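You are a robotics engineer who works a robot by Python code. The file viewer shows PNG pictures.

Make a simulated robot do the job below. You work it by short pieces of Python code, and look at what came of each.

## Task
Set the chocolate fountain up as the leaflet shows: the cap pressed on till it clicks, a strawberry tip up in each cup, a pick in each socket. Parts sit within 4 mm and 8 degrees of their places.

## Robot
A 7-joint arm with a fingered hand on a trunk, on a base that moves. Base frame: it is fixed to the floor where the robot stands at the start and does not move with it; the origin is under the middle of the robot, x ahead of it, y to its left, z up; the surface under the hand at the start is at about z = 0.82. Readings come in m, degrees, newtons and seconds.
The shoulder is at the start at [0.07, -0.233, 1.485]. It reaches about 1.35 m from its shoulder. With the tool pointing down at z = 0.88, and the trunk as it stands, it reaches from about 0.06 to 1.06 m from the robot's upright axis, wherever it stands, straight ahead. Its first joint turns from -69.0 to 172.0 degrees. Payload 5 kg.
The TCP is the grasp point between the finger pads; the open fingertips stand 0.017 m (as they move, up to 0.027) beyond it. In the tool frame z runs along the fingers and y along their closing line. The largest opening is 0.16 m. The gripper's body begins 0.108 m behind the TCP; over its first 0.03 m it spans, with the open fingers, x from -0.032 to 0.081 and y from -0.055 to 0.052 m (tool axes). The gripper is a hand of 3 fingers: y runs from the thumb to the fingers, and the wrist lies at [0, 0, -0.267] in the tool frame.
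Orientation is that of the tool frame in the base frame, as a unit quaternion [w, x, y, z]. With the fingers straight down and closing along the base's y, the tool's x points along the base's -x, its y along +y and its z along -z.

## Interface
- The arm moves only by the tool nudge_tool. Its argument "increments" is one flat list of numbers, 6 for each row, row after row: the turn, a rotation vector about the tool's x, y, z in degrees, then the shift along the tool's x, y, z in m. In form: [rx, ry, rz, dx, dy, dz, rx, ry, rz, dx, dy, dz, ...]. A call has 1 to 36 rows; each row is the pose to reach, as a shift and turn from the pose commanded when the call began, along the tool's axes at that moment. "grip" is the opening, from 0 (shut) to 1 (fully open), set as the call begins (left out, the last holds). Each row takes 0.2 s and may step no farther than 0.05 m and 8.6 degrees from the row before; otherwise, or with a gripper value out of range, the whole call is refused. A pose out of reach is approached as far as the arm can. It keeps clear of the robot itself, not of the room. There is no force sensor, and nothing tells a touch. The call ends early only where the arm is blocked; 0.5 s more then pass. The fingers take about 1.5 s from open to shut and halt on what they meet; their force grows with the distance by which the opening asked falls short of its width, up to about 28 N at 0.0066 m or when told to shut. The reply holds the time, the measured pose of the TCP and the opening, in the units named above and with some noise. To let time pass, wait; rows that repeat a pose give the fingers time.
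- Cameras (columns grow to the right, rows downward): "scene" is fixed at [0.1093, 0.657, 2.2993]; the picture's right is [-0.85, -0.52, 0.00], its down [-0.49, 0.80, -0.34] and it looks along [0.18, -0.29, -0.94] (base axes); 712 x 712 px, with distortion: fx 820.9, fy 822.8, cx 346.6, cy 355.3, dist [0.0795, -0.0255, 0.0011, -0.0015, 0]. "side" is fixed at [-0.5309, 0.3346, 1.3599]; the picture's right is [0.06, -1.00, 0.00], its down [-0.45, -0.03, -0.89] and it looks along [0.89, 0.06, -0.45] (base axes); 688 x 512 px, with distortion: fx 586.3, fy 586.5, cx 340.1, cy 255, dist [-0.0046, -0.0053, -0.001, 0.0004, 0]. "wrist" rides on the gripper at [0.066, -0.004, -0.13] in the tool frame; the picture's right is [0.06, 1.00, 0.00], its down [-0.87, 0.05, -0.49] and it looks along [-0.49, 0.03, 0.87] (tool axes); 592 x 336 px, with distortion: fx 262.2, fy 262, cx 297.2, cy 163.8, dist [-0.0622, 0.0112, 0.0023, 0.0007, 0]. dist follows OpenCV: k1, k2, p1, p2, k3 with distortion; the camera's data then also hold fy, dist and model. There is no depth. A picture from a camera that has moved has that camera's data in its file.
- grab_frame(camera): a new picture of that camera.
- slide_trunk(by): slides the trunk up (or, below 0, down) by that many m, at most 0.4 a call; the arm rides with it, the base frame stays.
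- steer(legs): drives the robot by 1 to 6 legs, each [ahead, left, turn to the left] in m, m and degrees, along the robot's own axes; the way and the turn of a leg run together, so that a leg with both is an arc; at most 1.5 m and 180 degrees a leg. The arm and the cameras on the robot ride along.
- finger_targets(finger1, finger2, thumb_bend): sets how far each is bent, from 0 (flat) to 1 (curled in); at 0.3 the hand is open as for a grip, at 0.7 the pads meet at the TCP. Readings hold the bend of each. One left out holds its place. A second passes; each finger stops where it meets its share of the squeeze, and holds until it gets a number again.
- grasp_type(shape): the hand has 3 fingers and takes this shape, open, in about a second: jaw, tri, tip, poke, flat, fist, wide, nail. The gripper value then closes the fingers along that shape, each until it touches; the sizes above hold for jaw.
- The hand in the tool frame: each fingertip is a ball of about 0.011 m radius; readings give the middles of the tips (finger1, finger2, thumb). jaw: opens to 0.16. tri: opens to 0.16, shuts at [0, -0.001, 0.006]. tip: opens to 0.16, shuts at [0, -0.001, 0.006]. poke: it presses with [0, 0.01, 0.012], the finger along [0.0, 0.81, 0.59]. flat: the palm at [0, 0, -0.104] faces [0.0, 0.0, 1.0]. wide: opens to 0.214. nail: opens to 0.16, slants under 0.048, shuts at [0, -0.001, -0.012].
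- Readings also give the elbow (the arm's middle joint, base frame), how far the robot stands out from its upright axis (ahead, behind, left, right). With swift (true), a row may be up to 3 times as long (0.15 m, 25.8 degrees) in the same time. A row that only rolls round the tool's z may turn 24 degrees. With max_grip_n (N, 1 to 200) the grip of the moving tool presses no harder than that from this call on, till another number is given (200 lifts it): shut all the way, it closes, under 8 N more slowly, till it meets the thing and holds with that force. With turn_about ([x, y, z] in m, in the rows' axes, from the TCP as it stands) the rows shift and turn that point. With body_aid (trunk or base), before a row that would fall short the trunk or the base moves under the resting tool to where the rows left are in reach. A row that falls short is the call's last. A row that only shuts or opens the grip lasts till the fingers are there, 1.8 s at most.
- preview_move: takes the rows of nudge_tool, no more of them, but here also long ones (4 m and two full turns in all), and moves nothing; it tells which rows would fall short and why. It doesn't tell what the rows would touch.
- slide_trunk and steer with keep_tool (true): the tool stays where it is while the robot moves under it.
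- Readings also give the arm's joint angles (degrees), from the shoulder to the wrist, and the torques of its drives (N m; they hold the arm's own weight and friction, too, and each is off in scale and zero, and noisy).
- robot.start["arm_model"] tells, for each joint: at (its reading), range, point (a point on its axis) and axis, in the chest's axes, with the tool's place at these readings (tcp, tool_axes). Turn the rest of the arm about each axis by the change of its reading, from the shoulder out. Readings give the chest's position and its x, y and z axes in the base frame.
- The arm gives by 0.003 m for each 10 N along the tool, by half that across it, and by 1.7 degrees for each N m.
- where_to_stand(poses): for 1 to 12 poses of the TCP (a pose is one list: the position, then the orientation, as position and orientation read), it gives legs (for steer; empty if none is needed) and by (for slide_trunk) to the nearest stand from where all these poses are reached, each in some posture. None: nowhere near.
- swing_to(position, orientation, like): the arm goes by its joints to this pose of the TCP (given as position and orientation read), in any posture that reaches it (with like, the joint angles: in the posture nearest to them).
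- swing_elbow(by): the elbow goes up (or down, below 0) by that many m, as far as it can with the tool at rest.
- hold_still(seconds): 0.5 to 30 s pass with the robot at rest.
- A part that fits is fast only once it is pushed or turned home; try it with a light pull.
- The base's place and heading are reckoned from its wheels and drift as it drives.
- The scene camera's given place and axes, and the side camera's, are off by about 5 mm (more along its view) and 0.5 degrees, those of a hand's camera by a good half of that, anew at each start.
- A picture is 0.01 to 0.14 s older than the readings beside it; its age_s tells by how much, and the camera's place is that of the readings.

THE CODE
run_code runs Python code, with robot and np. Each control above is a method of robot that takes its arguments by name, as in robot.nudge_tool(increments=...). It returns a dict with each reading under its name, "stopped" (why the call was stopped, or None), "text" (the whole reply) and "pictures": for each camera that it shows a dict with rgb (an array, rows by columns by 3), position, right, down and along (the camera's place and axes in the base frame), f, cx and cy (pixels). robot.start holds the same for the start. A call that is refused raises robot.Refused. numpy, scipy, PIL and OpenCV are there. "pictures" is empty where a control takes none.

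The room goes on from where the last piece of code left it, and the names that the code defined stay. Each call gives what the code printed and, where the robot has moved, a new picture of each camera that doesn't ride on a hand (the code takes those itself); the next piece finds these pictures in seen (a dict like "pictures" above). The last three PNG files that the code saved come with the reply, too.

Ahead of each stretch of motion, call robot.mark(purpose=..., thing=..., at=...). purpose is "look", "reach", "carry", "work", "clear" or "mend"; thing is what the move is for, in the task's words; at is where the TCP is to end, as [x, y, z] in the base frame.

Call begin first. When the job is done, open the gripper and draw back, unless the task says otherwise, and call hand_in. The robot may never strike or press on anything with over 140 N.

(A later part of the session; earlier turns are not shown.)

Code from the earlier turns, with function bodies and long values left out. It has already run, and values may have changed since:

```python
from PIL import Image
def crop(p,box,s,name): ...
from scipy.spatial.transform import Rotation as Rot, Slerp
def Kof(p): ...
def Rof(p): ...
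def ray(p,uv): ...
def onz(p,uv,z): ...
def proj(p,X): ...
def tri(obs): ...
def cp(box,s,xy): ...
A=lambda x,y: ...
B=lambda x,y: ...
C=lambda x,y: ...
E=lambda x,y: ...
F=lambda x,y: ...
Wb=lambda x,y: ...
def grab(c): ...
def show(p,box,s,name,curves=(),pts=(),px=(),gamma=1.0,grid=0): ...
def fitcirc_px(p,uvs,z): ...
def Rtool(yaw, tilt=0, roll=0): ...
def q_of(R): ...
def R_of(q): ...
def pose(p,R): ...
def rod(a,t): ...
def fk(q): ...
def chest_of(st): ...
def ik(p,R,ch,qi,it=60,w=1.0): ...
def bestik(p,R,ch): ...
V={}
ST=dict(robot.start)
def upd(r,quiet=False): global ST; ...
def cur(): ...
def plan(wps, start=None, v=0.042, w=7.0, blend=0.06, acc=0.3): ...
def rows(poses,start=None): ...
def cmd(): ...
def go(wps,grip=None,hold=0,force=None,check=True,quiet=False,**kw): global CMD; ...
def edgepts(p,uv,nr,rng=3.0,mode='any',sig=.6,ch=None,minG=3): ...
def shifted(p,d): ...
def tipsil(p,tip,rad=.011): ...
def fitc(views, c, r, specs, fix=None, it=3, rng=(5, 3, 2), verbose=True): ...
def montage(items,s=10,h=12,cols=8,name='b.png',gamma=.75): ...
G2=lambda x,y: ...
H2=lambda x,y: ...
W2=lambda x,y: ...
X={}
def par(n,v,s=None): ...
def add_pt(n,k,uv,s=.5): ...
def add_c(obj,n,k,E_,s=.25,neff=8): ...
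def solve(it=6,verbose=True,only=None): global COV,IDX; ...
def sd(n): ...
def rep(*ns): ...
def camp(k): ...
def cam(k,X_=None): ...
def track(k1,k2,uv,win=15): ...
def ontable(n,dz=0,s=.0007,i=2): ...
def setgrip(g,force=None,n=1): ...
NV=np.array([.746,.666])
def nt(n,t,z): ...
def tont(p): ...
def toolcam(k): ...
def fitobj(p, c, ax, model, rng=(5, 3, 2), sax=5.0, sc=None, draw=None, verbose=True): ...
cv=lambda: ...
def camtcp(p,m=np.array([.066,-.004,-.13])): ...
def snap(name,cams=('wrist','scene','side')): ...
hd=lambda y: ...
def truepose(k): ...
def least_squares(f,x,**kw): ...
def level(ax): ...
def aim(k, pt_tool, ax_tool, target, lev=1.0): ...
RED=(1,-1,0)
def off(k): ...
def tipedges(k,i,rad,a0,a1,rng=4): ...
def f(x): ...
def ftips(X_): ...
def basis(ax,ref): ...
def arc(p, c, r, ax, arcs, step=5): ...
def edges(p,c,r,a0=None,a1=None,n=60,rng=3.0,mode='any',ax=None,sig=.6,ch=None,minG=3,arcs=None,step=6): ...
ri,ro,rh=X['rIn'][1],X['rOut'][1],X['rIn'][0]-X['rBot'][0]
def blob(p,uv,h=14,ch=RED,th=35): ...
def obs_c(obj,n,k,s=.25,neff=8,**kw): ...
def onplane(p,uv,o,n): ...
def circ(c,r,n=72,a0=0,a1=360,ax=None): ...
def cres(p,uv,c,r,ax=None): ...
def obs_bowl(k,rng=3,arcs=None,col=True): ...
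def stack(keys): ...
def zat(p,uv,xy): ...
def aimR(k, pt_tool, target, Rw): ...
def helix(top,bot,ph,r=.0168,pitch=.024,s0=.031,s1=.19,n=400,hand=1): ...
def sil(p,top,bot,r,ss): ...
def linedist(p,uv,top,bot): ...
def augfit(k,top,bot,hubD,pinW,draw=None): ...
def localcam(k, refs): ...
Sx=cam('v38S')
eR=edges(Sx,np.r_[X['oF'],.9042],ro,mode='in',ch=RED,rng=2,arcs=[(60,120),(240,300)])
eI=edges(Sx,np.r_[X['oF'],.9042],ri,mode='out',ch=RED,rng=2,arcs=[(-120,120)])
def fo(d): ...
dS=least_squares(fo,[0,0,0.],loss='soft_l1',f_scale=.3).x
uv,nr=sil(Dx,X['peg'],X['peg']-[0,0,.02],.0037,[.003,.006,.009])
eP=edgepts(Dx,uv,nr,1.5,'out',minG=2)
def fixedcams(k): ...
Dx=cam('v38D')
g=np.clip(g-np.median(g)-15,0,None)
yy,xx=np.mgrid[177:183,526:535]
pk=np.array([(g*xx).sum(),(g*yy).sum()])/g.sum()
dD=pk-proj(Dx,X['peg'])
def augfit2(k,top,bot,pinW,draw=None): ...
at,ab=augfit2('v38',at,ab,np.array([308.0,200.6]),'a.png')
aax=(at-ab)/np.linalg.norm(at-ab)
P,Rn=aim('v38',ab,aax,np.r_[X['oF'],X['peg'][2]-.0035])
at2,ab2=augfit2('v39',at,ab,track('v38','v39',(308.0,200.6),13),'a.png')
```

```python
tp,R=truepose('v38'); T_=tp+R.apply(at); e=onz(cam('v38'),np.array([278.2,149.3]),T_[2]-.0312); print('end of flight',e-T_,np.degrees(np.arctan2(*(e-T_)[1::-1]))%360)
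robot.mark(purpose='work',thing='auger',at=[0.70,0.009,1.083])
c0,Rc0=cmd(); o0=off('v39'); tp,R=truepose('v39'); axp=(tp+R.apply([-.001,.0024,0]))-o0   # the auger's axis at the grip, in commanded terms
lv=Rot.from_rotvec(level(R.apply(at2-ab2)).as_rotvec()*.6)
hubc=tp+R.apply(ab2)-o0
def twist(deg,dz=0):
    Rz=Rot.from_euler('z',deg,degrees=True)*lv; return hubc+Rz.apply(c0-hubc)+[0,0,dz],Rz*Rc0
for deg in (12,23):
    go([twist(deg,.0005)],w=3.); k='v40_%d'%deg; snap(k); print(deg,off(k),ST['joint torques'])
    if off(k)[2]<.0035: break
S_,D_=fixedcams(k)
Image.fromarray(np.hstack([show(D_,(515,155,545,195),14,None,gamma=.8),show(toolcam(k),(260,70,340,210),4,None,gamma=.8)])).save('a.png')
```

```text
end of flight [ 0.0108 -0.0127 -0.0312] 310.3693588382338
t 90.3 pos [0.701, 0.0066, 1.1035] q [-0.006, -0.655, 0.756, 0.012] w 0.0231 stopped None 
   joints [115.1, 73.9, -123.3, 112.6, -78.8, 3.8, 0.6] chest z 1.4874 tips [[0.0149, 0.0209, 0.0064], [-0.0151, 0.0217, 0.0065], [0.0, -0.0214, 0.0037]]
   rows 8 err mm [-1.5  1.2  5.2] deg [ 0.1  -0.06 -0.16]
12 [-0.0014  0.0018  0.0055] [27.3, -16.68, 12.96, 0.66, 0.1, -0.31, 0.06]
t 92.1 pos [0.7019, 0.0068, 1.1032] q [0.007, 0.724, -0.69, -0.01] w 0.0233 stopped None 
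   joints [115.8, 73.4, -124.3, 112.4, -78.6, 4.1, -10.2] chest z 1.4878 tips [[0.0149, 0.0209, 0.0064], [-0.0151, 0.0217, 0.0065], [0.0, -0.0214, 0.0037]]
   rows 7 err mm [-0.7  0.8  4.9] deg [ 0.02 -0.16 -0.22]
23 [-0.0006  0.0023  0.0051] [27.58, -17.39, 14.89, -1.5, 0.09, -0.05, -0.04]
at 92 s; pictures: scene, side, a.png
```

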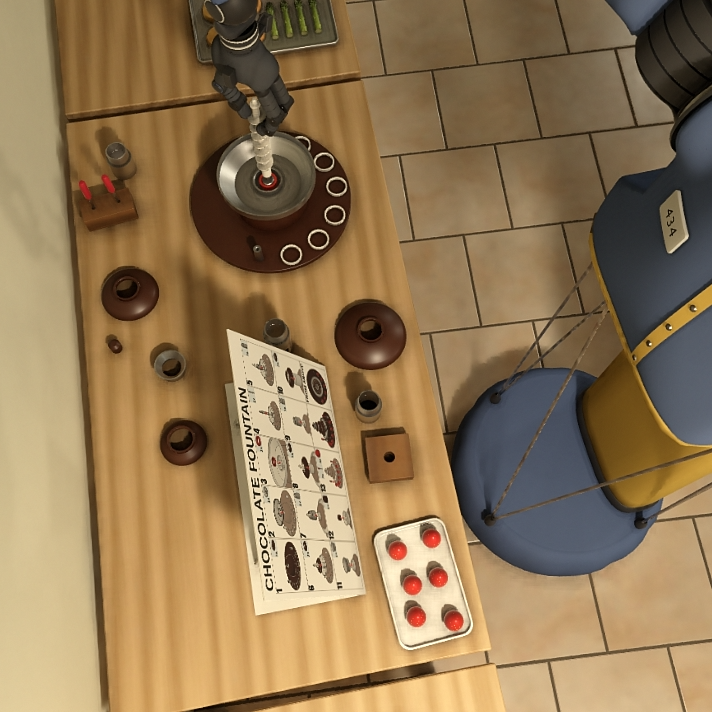

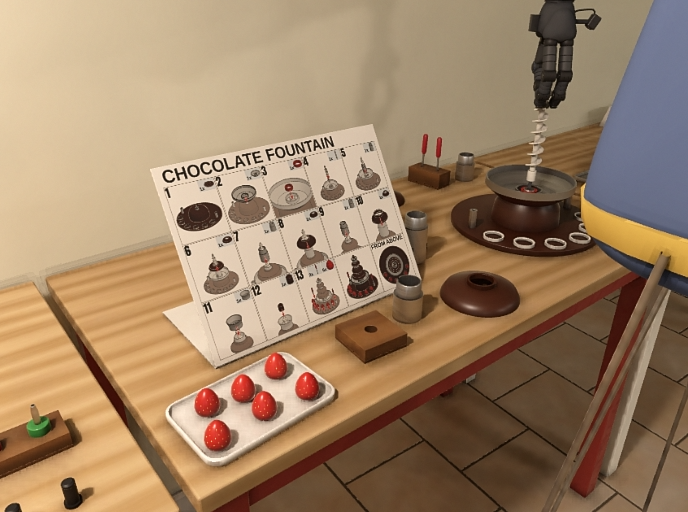

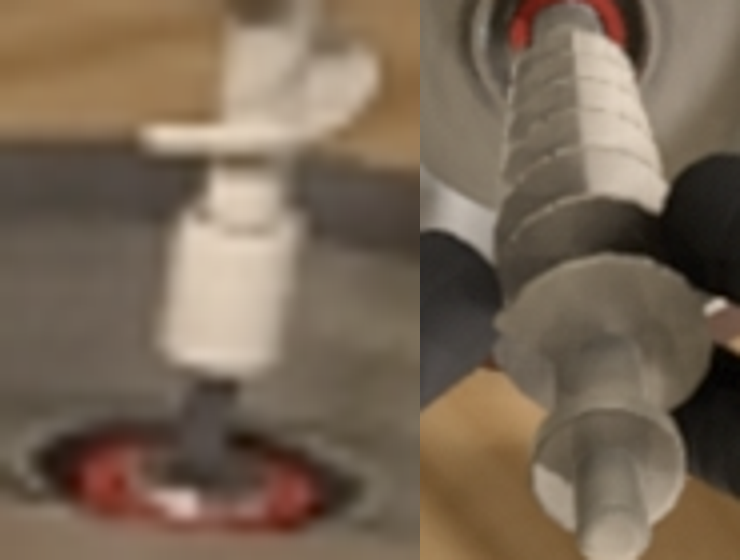

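```python
for deg in (33,42):
    go([twist(deg,.0005)],w=3.); k='v40_%d'%deg; snap(k); print(deg,off(k),ST['joint torques'])
    if off(k)[2]<.0038: break
S_,D_=fixedcams(k)
at3,ab3=augfit2(k,at2,ab2,track('v39',k,(307.5,201.5),13),'a.png')
```

```text
t 93.8 pos [0.7017, 0.0073, 1.1032] q [0.007, 0.782, -0.623, -0.01] w 0.0233 stopped None 
   joints [115.5, 73.3, -124.0, 112.3, -78.8, 4.1, -20.2] chest z 1.4878 tips [[0.0149, 0.0209, 0.0064], [-0.0151, 0.0217, 0.0065], [0.0, -0.0214, 0.0037]]
   rows 7 err mm [-0.9  0.9  4.9] deg [ 0.17 -0.16 -0.06]
33 [-0.0009  0.002   0.0057] [27.82, -16.29, 12.33, -0.75, 0.12, -0.29, -0.05]
t 95.1 pos [0.702, 0.007, 1.1032] q [0.009, 0.828, -0.56, -0.007] w 0.0233 stopped None 
   joints [115.3, 73.1, -123.8, 112.2, -79.1, 4.1, -29.0] chest z 1.4878 tips [[0.0149, 0.0209, 0.0064], [-0.0151, 0.0217, 0.0065], [0.0, -0.0214, 0.0037]]
   rows 6 err mm [-0.5  0.1  4.9] deg [-0.08 -0.28 -0.11]
42 [-0.0014  0.0014  0.0052] [28.78, -15.73, 13.58, -0.68, 0.23, -0.09, -0.02]
top [-0.0146  0.0235 -0.0443] bot [-0.0005 -0.0036  0.1765] r [0.0157 0.0087] world bot [0.7    0.0087 0.927 ] off mm [0.3 0.3] axis [-0.1122  0.0209  0.9935] cost 10.9
at 95 s; pictures: scene, side, a.png
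```

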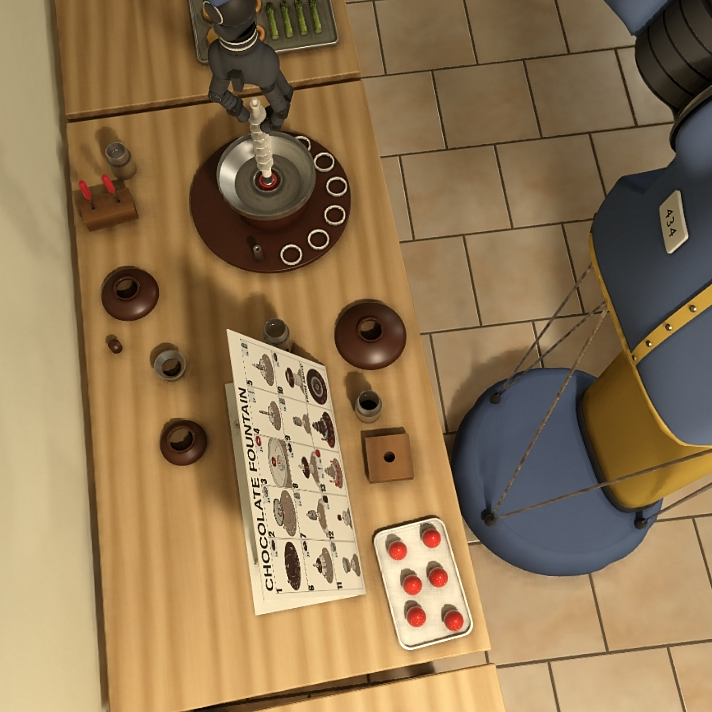

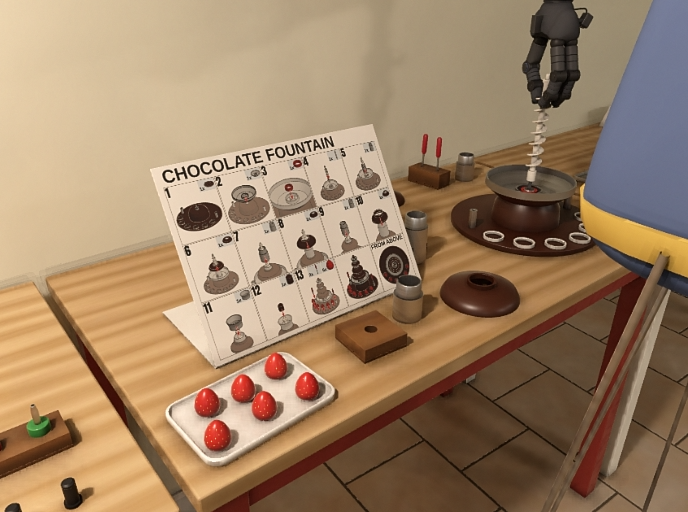

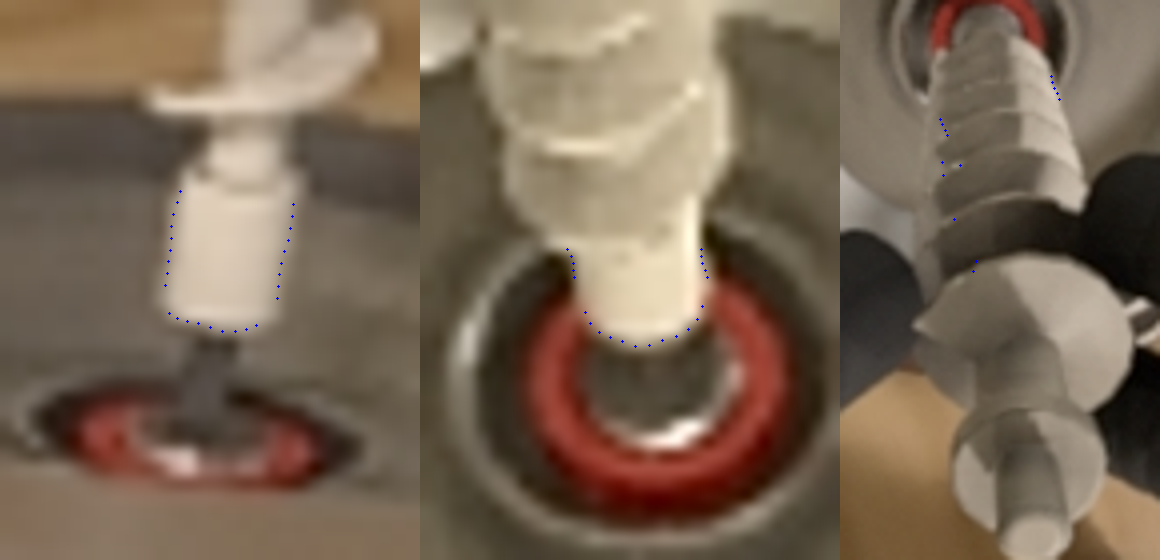

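```python
for deg in (51,60,69,78,87):
    go([twist(deg,.0005)],w=3.5,quiet=True); k='v40_%d'%deg; snap(k); print(deg,off(k),ST['joint torques'])
    if off(k)[2]<.0040: break
S_,D_=fixedcams(k)
Image.fromarray(np.hstack([show(D_,(515,155,545,195),14,None,gamma=.8),show(S_,(250,153,280,193),14,None,gamma=.8),show(toolcam(k),(260,70,340,210),4,None,gamma=.8)])).save('a.png')
```

```text
rows 6 err mm [-1.4  2.3  3.8] deg [-0.04 -0.19  0.21]
51 [-0.0017  0.0023  0.0045] [26.82, -19.12, 15.31, -1.7, 0.26, -0.21, -0.13]
   rows 6 err mm [-1.5  1.   5.3] deg [ 0.13 -0.29 -0.13]
60 [-0.0014  0.0017  0.0053] [28.43, -17.48, 16.68, -0.27, 0.09, -0.29, 0.17]
   rows 6 err mm [-0.1  0.1  2.8] deg [ 0.15 -0.16 -0.08]
69 [-0.0012  0.001   0.0031] [33.23, -17.83, 19.22, -1.81, -0.35, -0.23, 0.12]
at 100 s; pictures: scene, side, a.png
```

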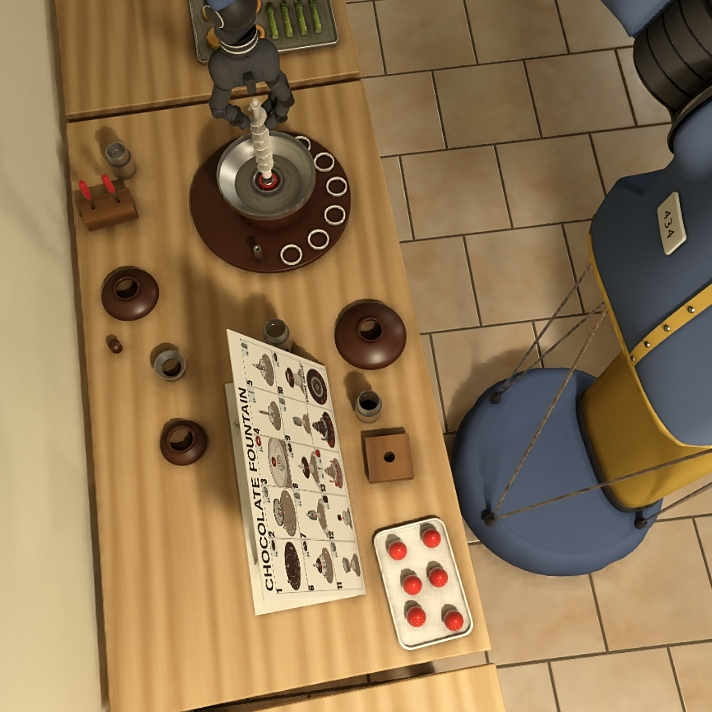

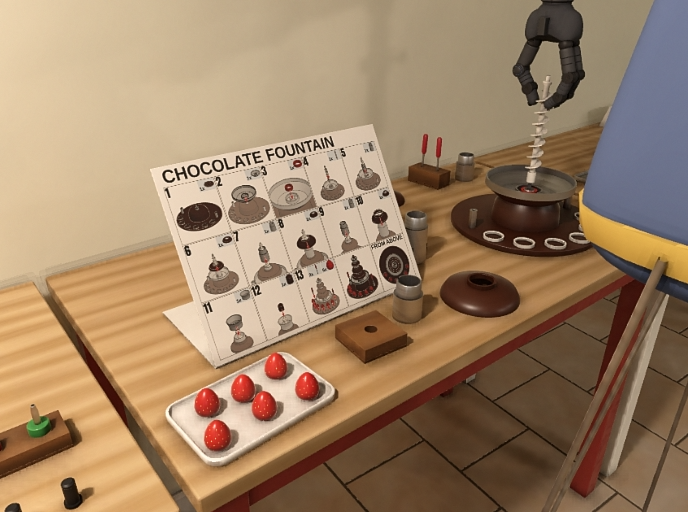

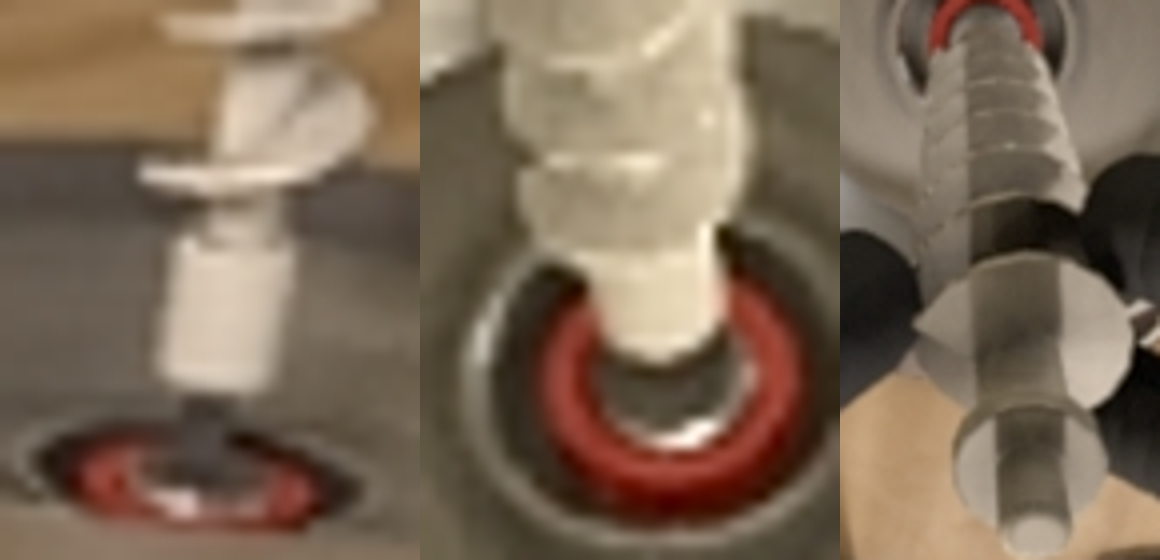

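```python
robot.mark(purpose='carry',thing='auger',at=[0.70,0.009,1.083])
go([(*twist(70,-.0185),.004)]); snap('v41'); print(off('v41'),ST['joint torques'])
at3,ab3=augfit2('v41',at2,ab2,np.array([308.0,201.8]),'a.png')
```

```text
t 100.9 pos [0.7008, 0.0092, 1.0839] q [0.01, 0.94, -0.342, -0.006] w 0.0233 stopped None 
   joints [116.6, 72.0, -128.0, 112.3, -76.5, 3.4, -56.4] chest z 1.4836 tips [[0.0149, 0.0209, 0.0064], [-0.0151, 0.0217, 0.0065], [0.0, -0.0214, 0.0037]]
   rows 5 err mm [-1.1  1.2  4.6] deg [ 0.16 -0.15  0.04]
[-0.0015  0.0016  0.0048] [27.25, -17.55, 14.38, -0.03, -0.16, -0.1, -0.02]
top [-0.0017  0.0038 -0.0441] bot [ 0.0008 -0.0027  0.1788] r [0.016  0.0085] world bot [0.6994 0.0087 0.9053] off mm [-0.4  0.2] axis [-0.0085 -0.0009  1.    ] cost 22.4
at 101 s; pictures: scene, side, a.png
```

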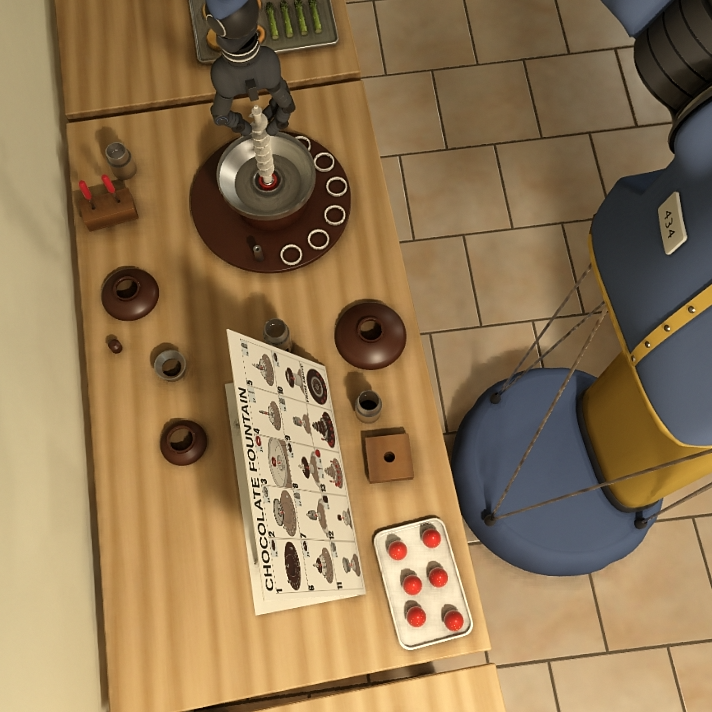

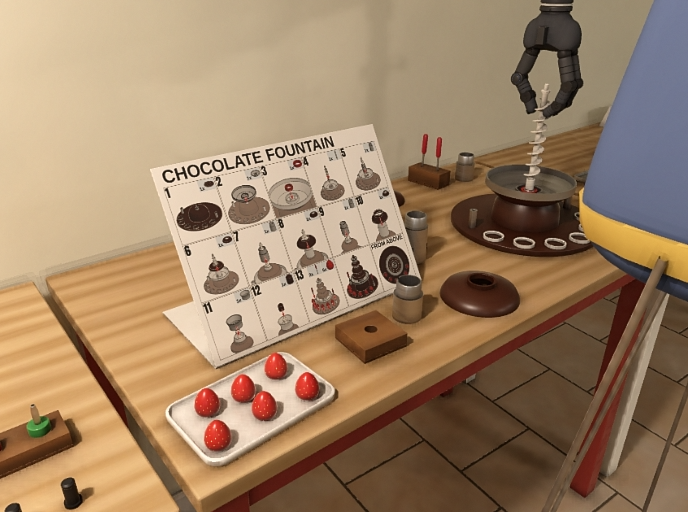

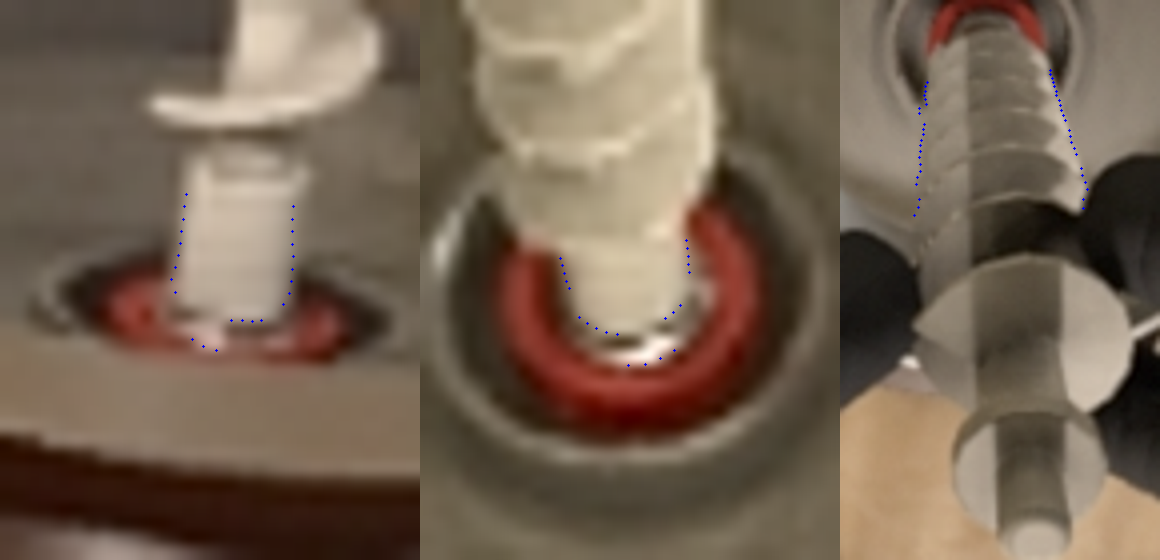

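```python
def oncyl(p,uv,c,r):
    d=ray(p,uv); o=np.array(p['position']); a=d[:2]@d[:2]; b=2*d[:2]@(o[:2]-c); cc=(o[:2]-c)@(o[:2]-c)-r*r; s=(-b-np.sqrt(max(b*b-4*a*cc,0)))/(2*a); q=o+s*d
    return round(float(np.degrees(np.arctan2(q[1]-c[1],q[0]-c[0]))%360)),round(float(q[2]),4)
c=X['lsl'][:2]; print(X['lsl'])
print('v11',oncyl(cam('v11'),Wb(1299,257),c,.024),'v7',oncyl(cam('v7'),W2(1129,293),c,.024),'v1',oncyl(cam('v1'),W2(570,288),c,.024),'v28',oncyl(cam('v28'),Wb(338,368),c,.024))
im=Image.fromarray(V['v1']['rgb']).crop((315,155,415,285)).rotate(180-22,Image.BICUBIC,expand=True); a=np.array(im.resize((im.width*6,im.height*6),Image.LANCZOS))
Image.fromarray(a).save('a.png')
a=show(cam('v41D'),(385,200,440,330),8,None,gamma=.8,grid=10); b=show(cam('v11'),(485,70,592,200),8,None,gamma=.8,grid=10); Image.fromarray(np.hstack([a,b])).save('b.png')
```

```text
[0.5091 0.2614 0.9165]
v11 (282, 0.8478) v7 (279, 0.8469) v1 (157, 0.8428) v28 (158, 0.847)
at 101 s; pictures: a.png, b.png
```

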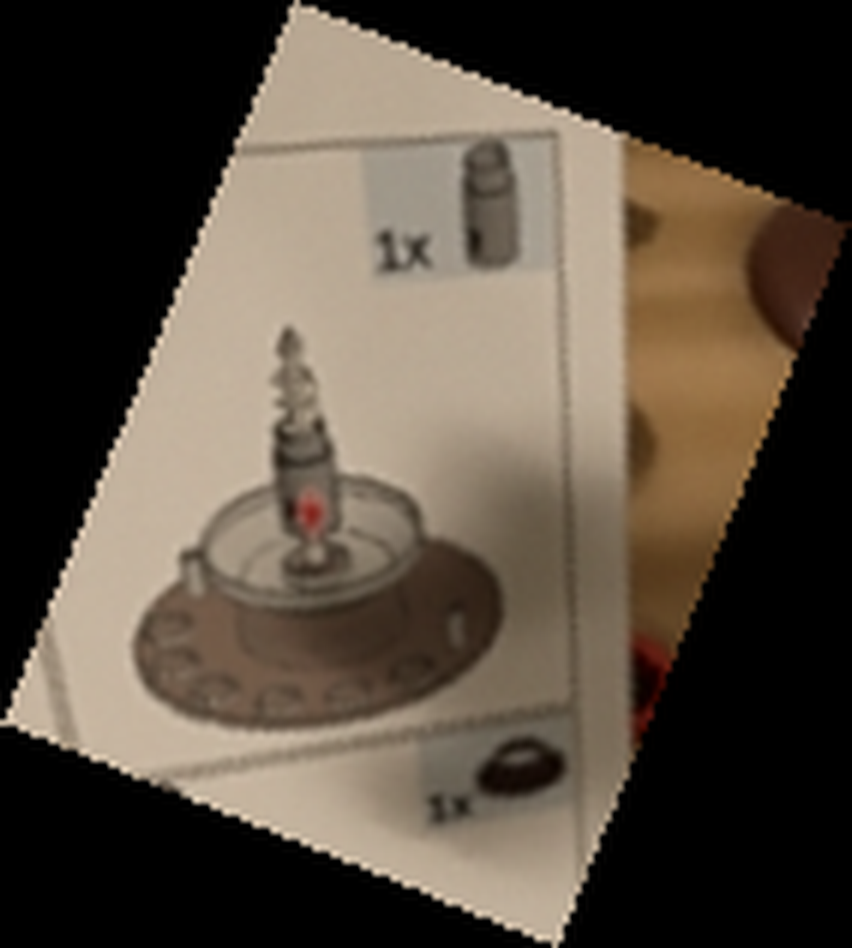

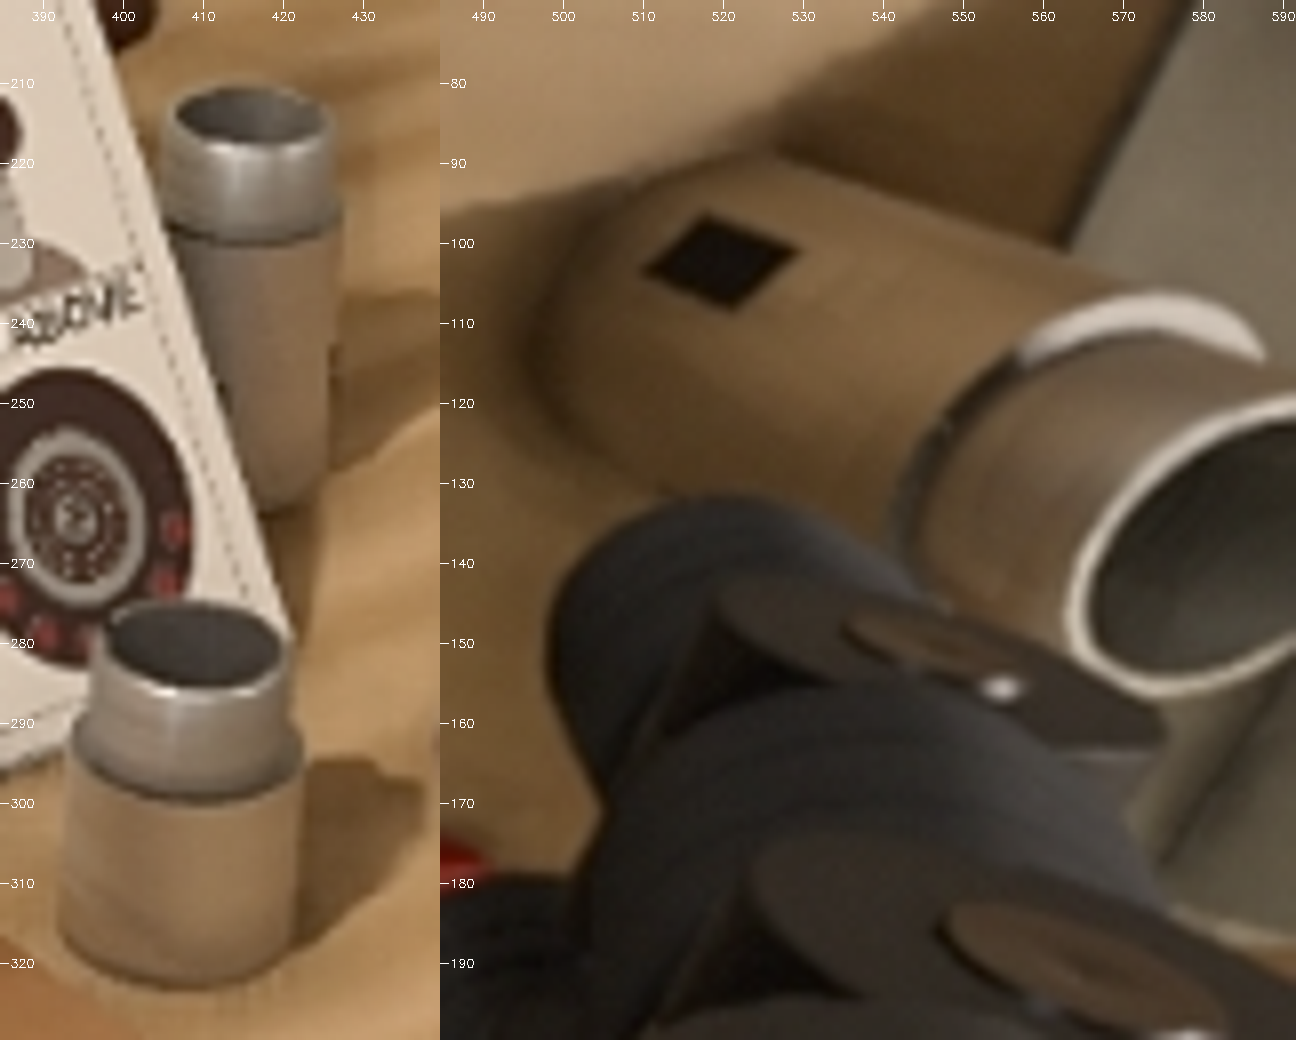

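```python
ZT=X['zt'][0]; Fx=X['oF']
OBS={'plate':[(Fx,.164,ZT,.840)],'bowl':[(Fx,.095,.915,.9315),(Fx,.075,.83,.915)],'auger':[(Fx,.017,.9,1.098),(Fx,.009,1.098,1.129)],
'sockA':[(X['sockA'][:2],.0075,.83,.8745)],'sockB':[(X['sockB'][:2],.0075,.83,.8745)],'lsleeve':[(X['lsl'][:2],.024,ZT,.917)],'ssleeve':[(X['ssl'][:2],.024,ZT,.89)],
'btier':[((.377,.146),.07,ZT,.84),((.377,.146),.05,ZT,.852),((.377,.146),.026,ZT,.86)],'mtier':[((.817,.325),.056,ZT,.845),((.817,.325),.026,ZT,.856)],'stier':[((.549,.513),.043,ZT,.85)],
'crown':[((.65,.404),.03,ZT,.855)],'cap':[((.775,.428),.01,ZT,.85)],'msleeve':[((1.005,.105),.024,ZT,.895)],'pblock':[(X['ph1'][:2],.03,ZT,.858),(X['ph2'][:2],.03,ZT,.858)],
'pick1':[(X['ph1'][:2],.006,ZT,.945)],'pick2':[(X['ph2'][:2],.006,ZT,.945)],'ablock':[(X['hole'][:2],.05,ZT,.846)]}
LF0,LFu,LFv=X['lfBR'].copy(),X['lfBL']-X['lfBR'],X['lfTR']-X['lfBR']
def dist_obs(P,skip=()):
    out={}
    for n,cs in OBS.items():
        if n in skip: continue
        d=[]
        for c,r,z0,z1 in cs:
            a=np.linalg.norm(P[:,:2]-np.array(c),axis=1)-r; b=np.maximum(z0-P[:,2],P[:,2]-z1); d.append(np.where((a<0)&(b<0),np.maximum(a,b),np.hypot(np.maximum(a,0),np.maximum(b,0))))
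        out[n]=np.min(d,0)
    if 'leaflet' not in skip:
        q=P-LF0; u=np.clip(q@LFu/(LFu@LFu),0,1); v=np.clip(q@LFv/(LFv@LFv),0,1); out['leaflet']=np.linalg.norm(q-u[:,None]*LFu-v[:,None]*LFv,axis=1)-.003
    out['wall']=.915-P[:,:2]@NV
    if 'table' not in skip: out['table']=P[:,2]-ZT
    return out
def hand_spheres(w):
    y=w/2+.011; S=[((0,yy,-.135),.035,'palm') for yy in (-.022,0,.022)]+[((0,0,z),.033,'wrist') for z in(-.18,-.21)]+[((0,0,-.267),.043,'j6'),((.066,-.004,-.137),.019,'cam'),((.05,0,-.16),.01,'cam')]
    ky=max(.072,min(.088,y+.035))
    for x,sg,r in ((.015,1,.0105),(-.015,1,.0105),(0,-1,.012)):
        pts=np.array([(x,sg*.036,-.1),(x,sg*(ky-.005),-.052),(x,sg*min(y+.02,ky+.012),-.018),(x,sg*y,.006)]); rr=[r+.003,r+.005,r+.002,r]
        for i in range(3):
            for t in (0,.5): S.append((pts[i]*(1-t)+pts[i+1]*t,rr[i]*(1-t)+rr[i+1]*t,'finger'))
        S.append((pts[3],r,'tip'))
    return np.array([s[0] for s in S],float),np.array([s[1] for s in S]),[s[2] for s in S]
def check(wps,w,skip=(),start=None,held=None,lim=.03,arm=True,**kw):
    poses=plan(wps,start=start or cmd(),**kw); C,Rr,N=hand_spheres(w)
    if held: C=np.vstack([C,[h[0] for h in held]]); Rr=np.r_[Rr,[h[1] for h in held]]; N=N+['held']*len(held)
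    ch=(np.array(ST['chest position']),np.array(ST['chest axes']).T); q=np.array(ST['joint angles'],float); best={}; mm=(99,0,0)
    for i,(p,R) in enumerate(poses):
        P=p+R.apply(C); rr=Rr; nn=N
        if arm:
            q,e,m,pts=ik(p,R,ch,q,it=14,w=.5); fa=np.linspace(pts[4],pts[3],6); P=np.vstack([P,fa]); rr=np.r_[Rr,[.06]*6]; nn=N+['arm']*6
            if m.min()-1000*max(e-.002,0)<mm[0]: mm=(m.min()-1000*max(e-.002,0),m.argmin()+1,i)
        for n,d in dist_obs(P,skip).items():
            j=np.argmin(d-rr)
            if n not in best or (d-rr)[j]<best[n][0]: best[n]=((d-rr)[j],nn[j],i)
    print(len(poses),'rows; near:',[(n,round(b[0]*1000),b[1],b[2]) for n,b in best.items() if b[0]<lim],'joint margin %.0f j%d row %d'%mm,q.round(0) if arm else '')
    return poses
def pre(poses,st=None):
    st=st or cmd(); print(robot.preview_move(increments=rows(poses[::int(np.ceil(len(poses)/35))]+[poses[-1]],st))['text'].split('\nfingertips')[0])
c,Rc=cmd(); RG=Rtool(98,50); gp=np.r_[X['lsl'][:2],.874]-RG.apply([0,.002,.006]); zt_=RG.apply([0,0,1])
W1=[(c+.085*hd(140)+[0,0,.005],Rtool(135),None,.04),((.545,.15,1.02),Rtool(108,30)),(gp-.075*zt_,RG)]
ps=check(W1,.08)
RP=Rtool(28,50); W2_=[(gp,RG),(gp+[0,0,.1],RG),((.58,.14,1.2),Rtool(70,50)),(np.r_[Fx,1.2],RP),(np.r_[Fx,.95],RP)]
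ps=check(W1+W2_,.05,skip=('lsleeve',)); pre(ps)
```

```text
15 rows; near: [('auger', 23, 'tip', 0)] joint margin 8 j5 row 1 [  66.   75. -110.  119.   -6.   -5.  -29.]
36 rows; near: [('bowl', -7, 'tip', 35), ('auger', 7, 'tip', 30), ('leaflet', 17, 'tip', 14)] joint margin 2 j4 row 25 [  56.   85. -105.  126.   12.  -54.    4.]
every row is in reach
at 101 s; pictures: scene, side
```

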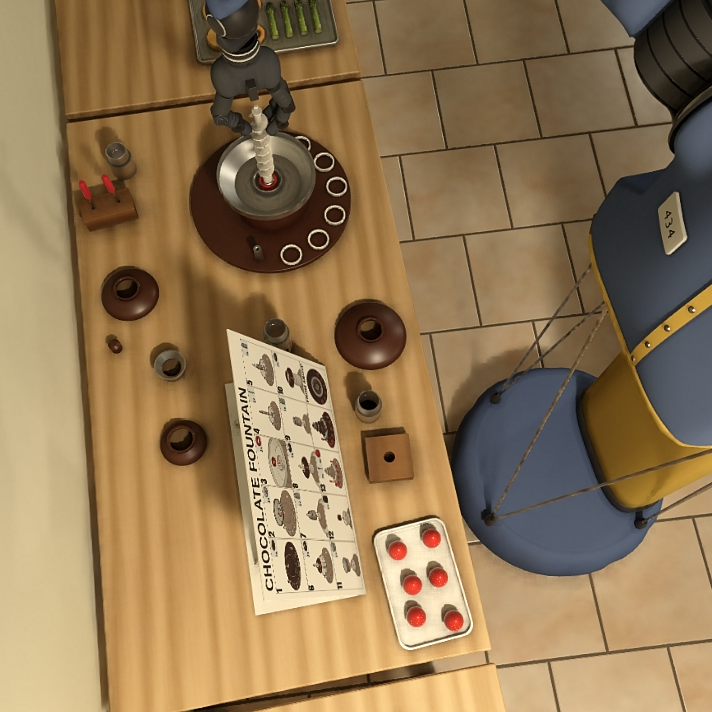

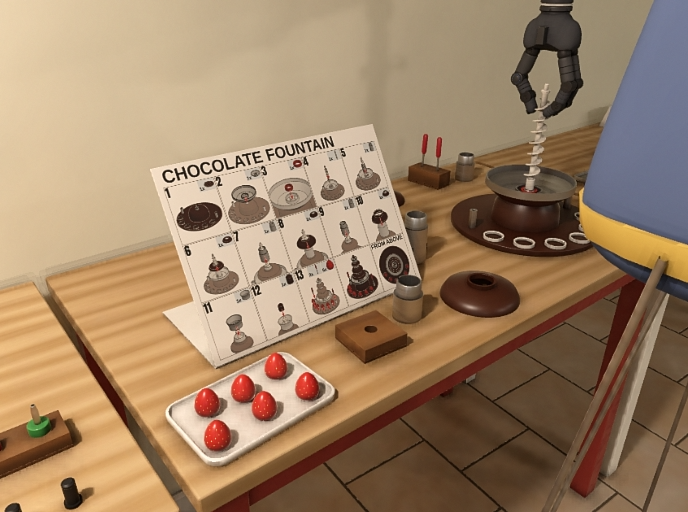

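```python
OBS['bowl']=[(Fx,.075,.83,.907)]+[(Fx+.0925*hd(a)[:2],.003,.912,.9315) for a in range(0,360,6)]
robot.mark(purpose='clear',thing='auger',at=(c+.085*hd(140)).tolist())
go([(c+[0,0,.002],Rc)],grip=.5,hold=2,quiet=True); snap('v42')
robot.mark(purpose='reach',thing='long sleeve',at=gp.tolist())
go(W1); snap('v43')
show(cam('v43'),(0,0,592,336),2.5,'a.png',gamma=.8,grid=50,pts=[X['lsl']])
k='v43'; S_,D_=fixedcams(k); axl=np.linspace(np.r_[Fx,.905],np.r_[Fx,1.1285],20)
Image.fromarray(np.hstack([show(D_,(510,75,570,200),7,None,gamma=.8,curves=[axl]),show(S_,(235,80,295,205),7,None,gamma=.8,curves=[axl])])).save('b.png')
```

```text
rows 3 err mm [-1.6  0.9  0.9] deg [ 0.09 -0.01 -0.1 ]
t 106.0 pos [0.5184, 0.1995, 0.9275] q [-0.275, 0.685, -0.595, -0.318] w 0.0798 stopped None 
   joints [76.6, 74.4, -122.6, 119.9, -2.2, -5.1, -27.9] chest z 1.4869 tips [[0.0149, 0.0502, 0.0063], [-0.015, 0.05, 0.0063], [-0.0001, -0.0511, 0.0048]]
   rows 15 err mm [-1.3 -0.7  1.4] deg [-0.29  0.06  0.09]
at 106 s; pictures: scene, side, a.png, b.png
```

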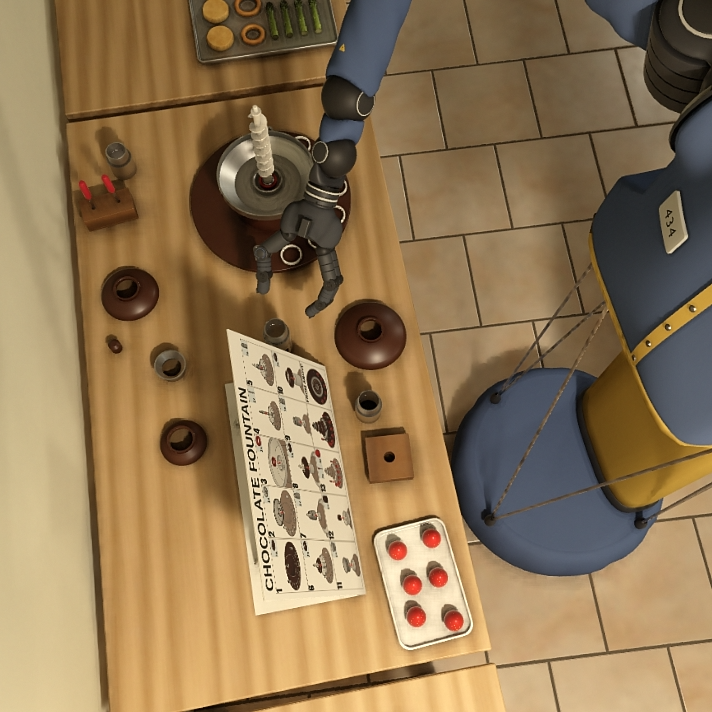

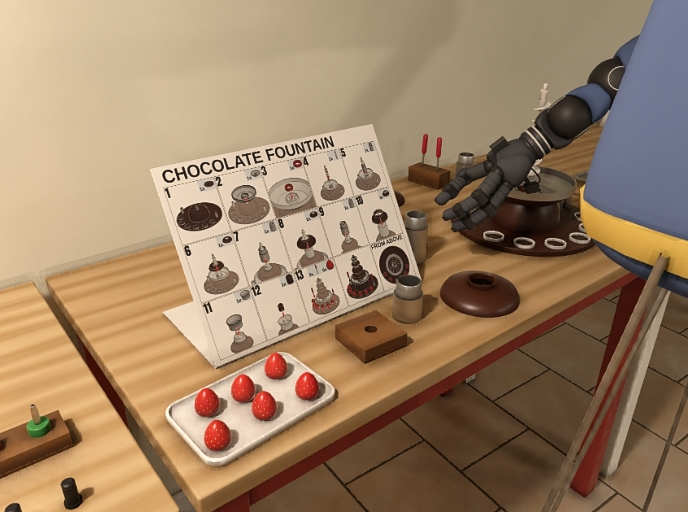

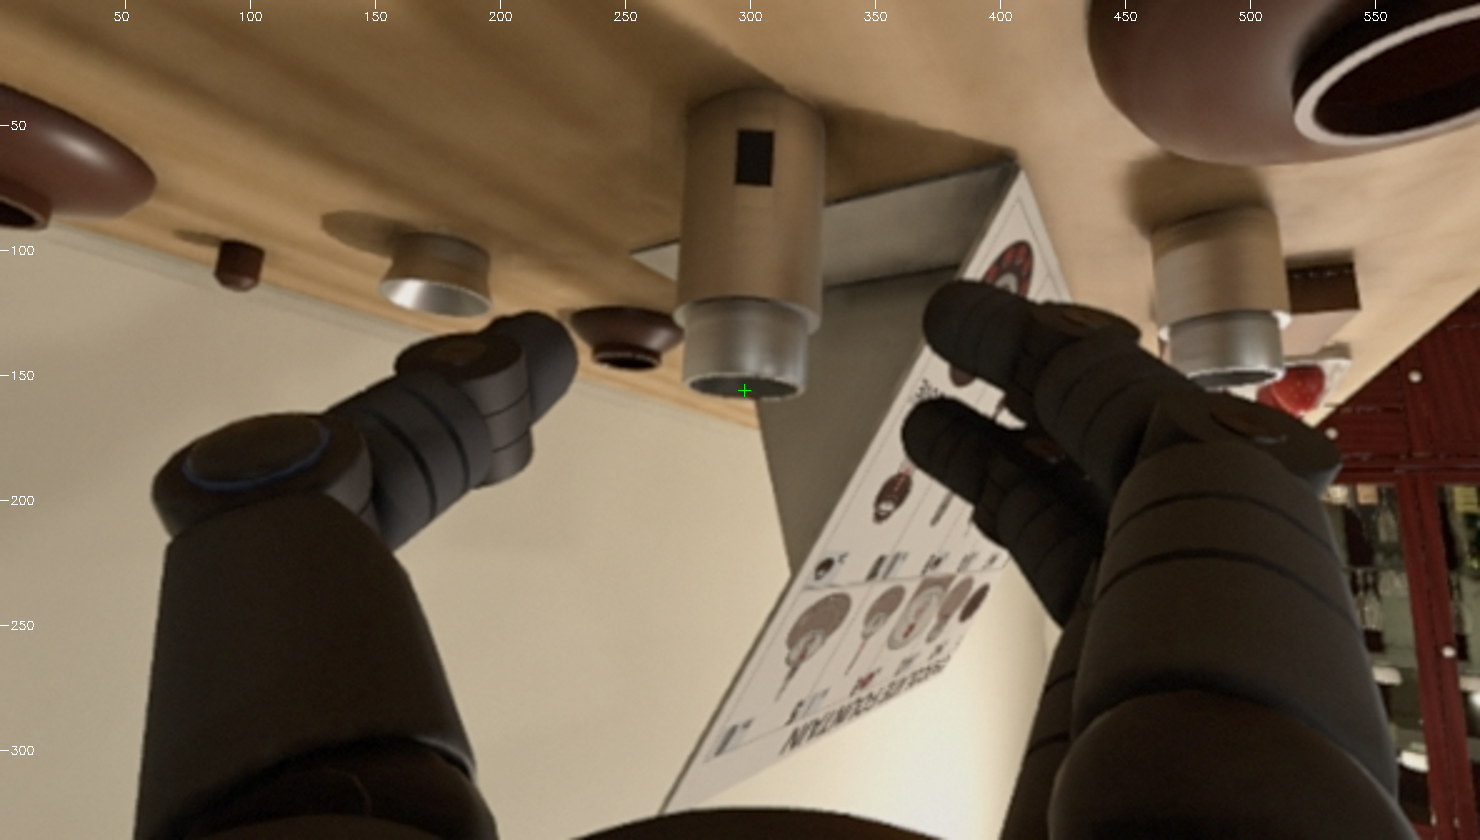

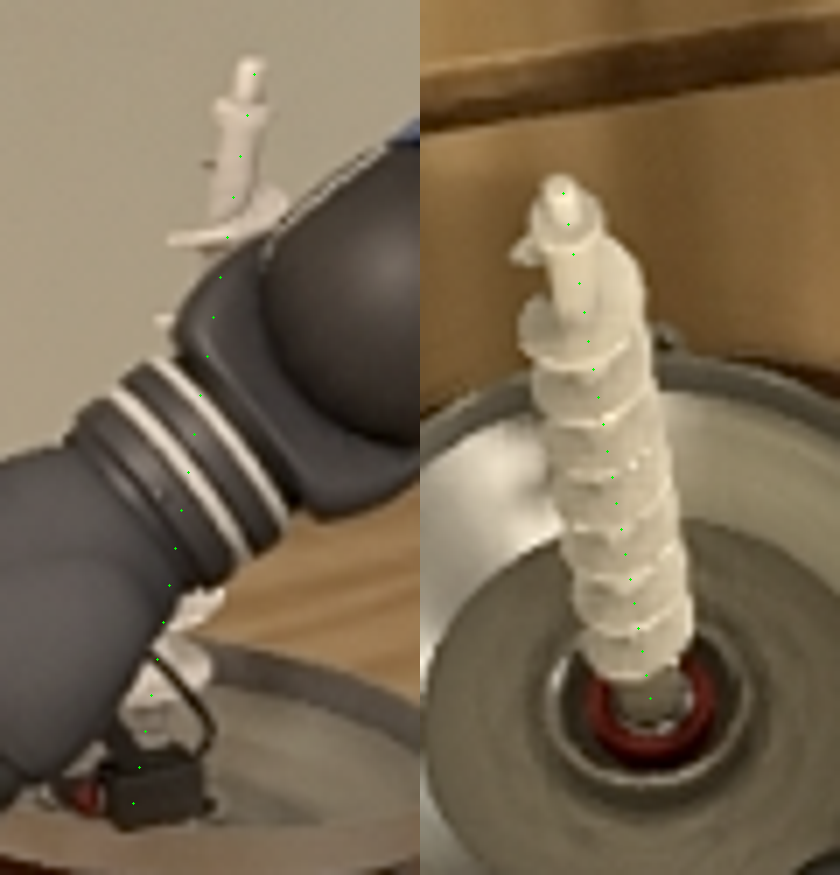

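```python
ims=[]
for k in ['v38','v41','v42','v43']:
    S_,D_=fixedcams(k); tp,R=truepose(k); cv=[circ(tp+R.apply(t),r,30,ax=D_['position']-tp) for t,r in zip(V[k]['st']['fingertips'],(.0103,.0103,.0116))]
    ims.append(show(D_,(520,62,570,122),9,None,gamma=.8,curves=cv if k!='v43' else (),pts=[tp+R.apply(at3)] if k!='v43' else [np.r_[Fx,1.1285]],grid=10))
Image.fromarray(np.hstack(ims)).save('a.png')
p=cam('v43'); c=np.r_[X['lsl'][:2],0]
a=show(p,(255,25,345,170),7,None,gamma=.8,grid=10,curves=[circ(c+[0,0,z],r,50) for z,r in [(ZT,.024),(.8945,.024),(.8945,.0205),(.9155,.019)]]); b=show(p,(60,80,290,160),5,None,gamma=.8,grid=10)
Image.fromarray(a).save('b.png'); Image.fromarray(b[::-1]).save('c.png')
```

```text
at 106 s; pictures: a.png, b.png, c.png
```

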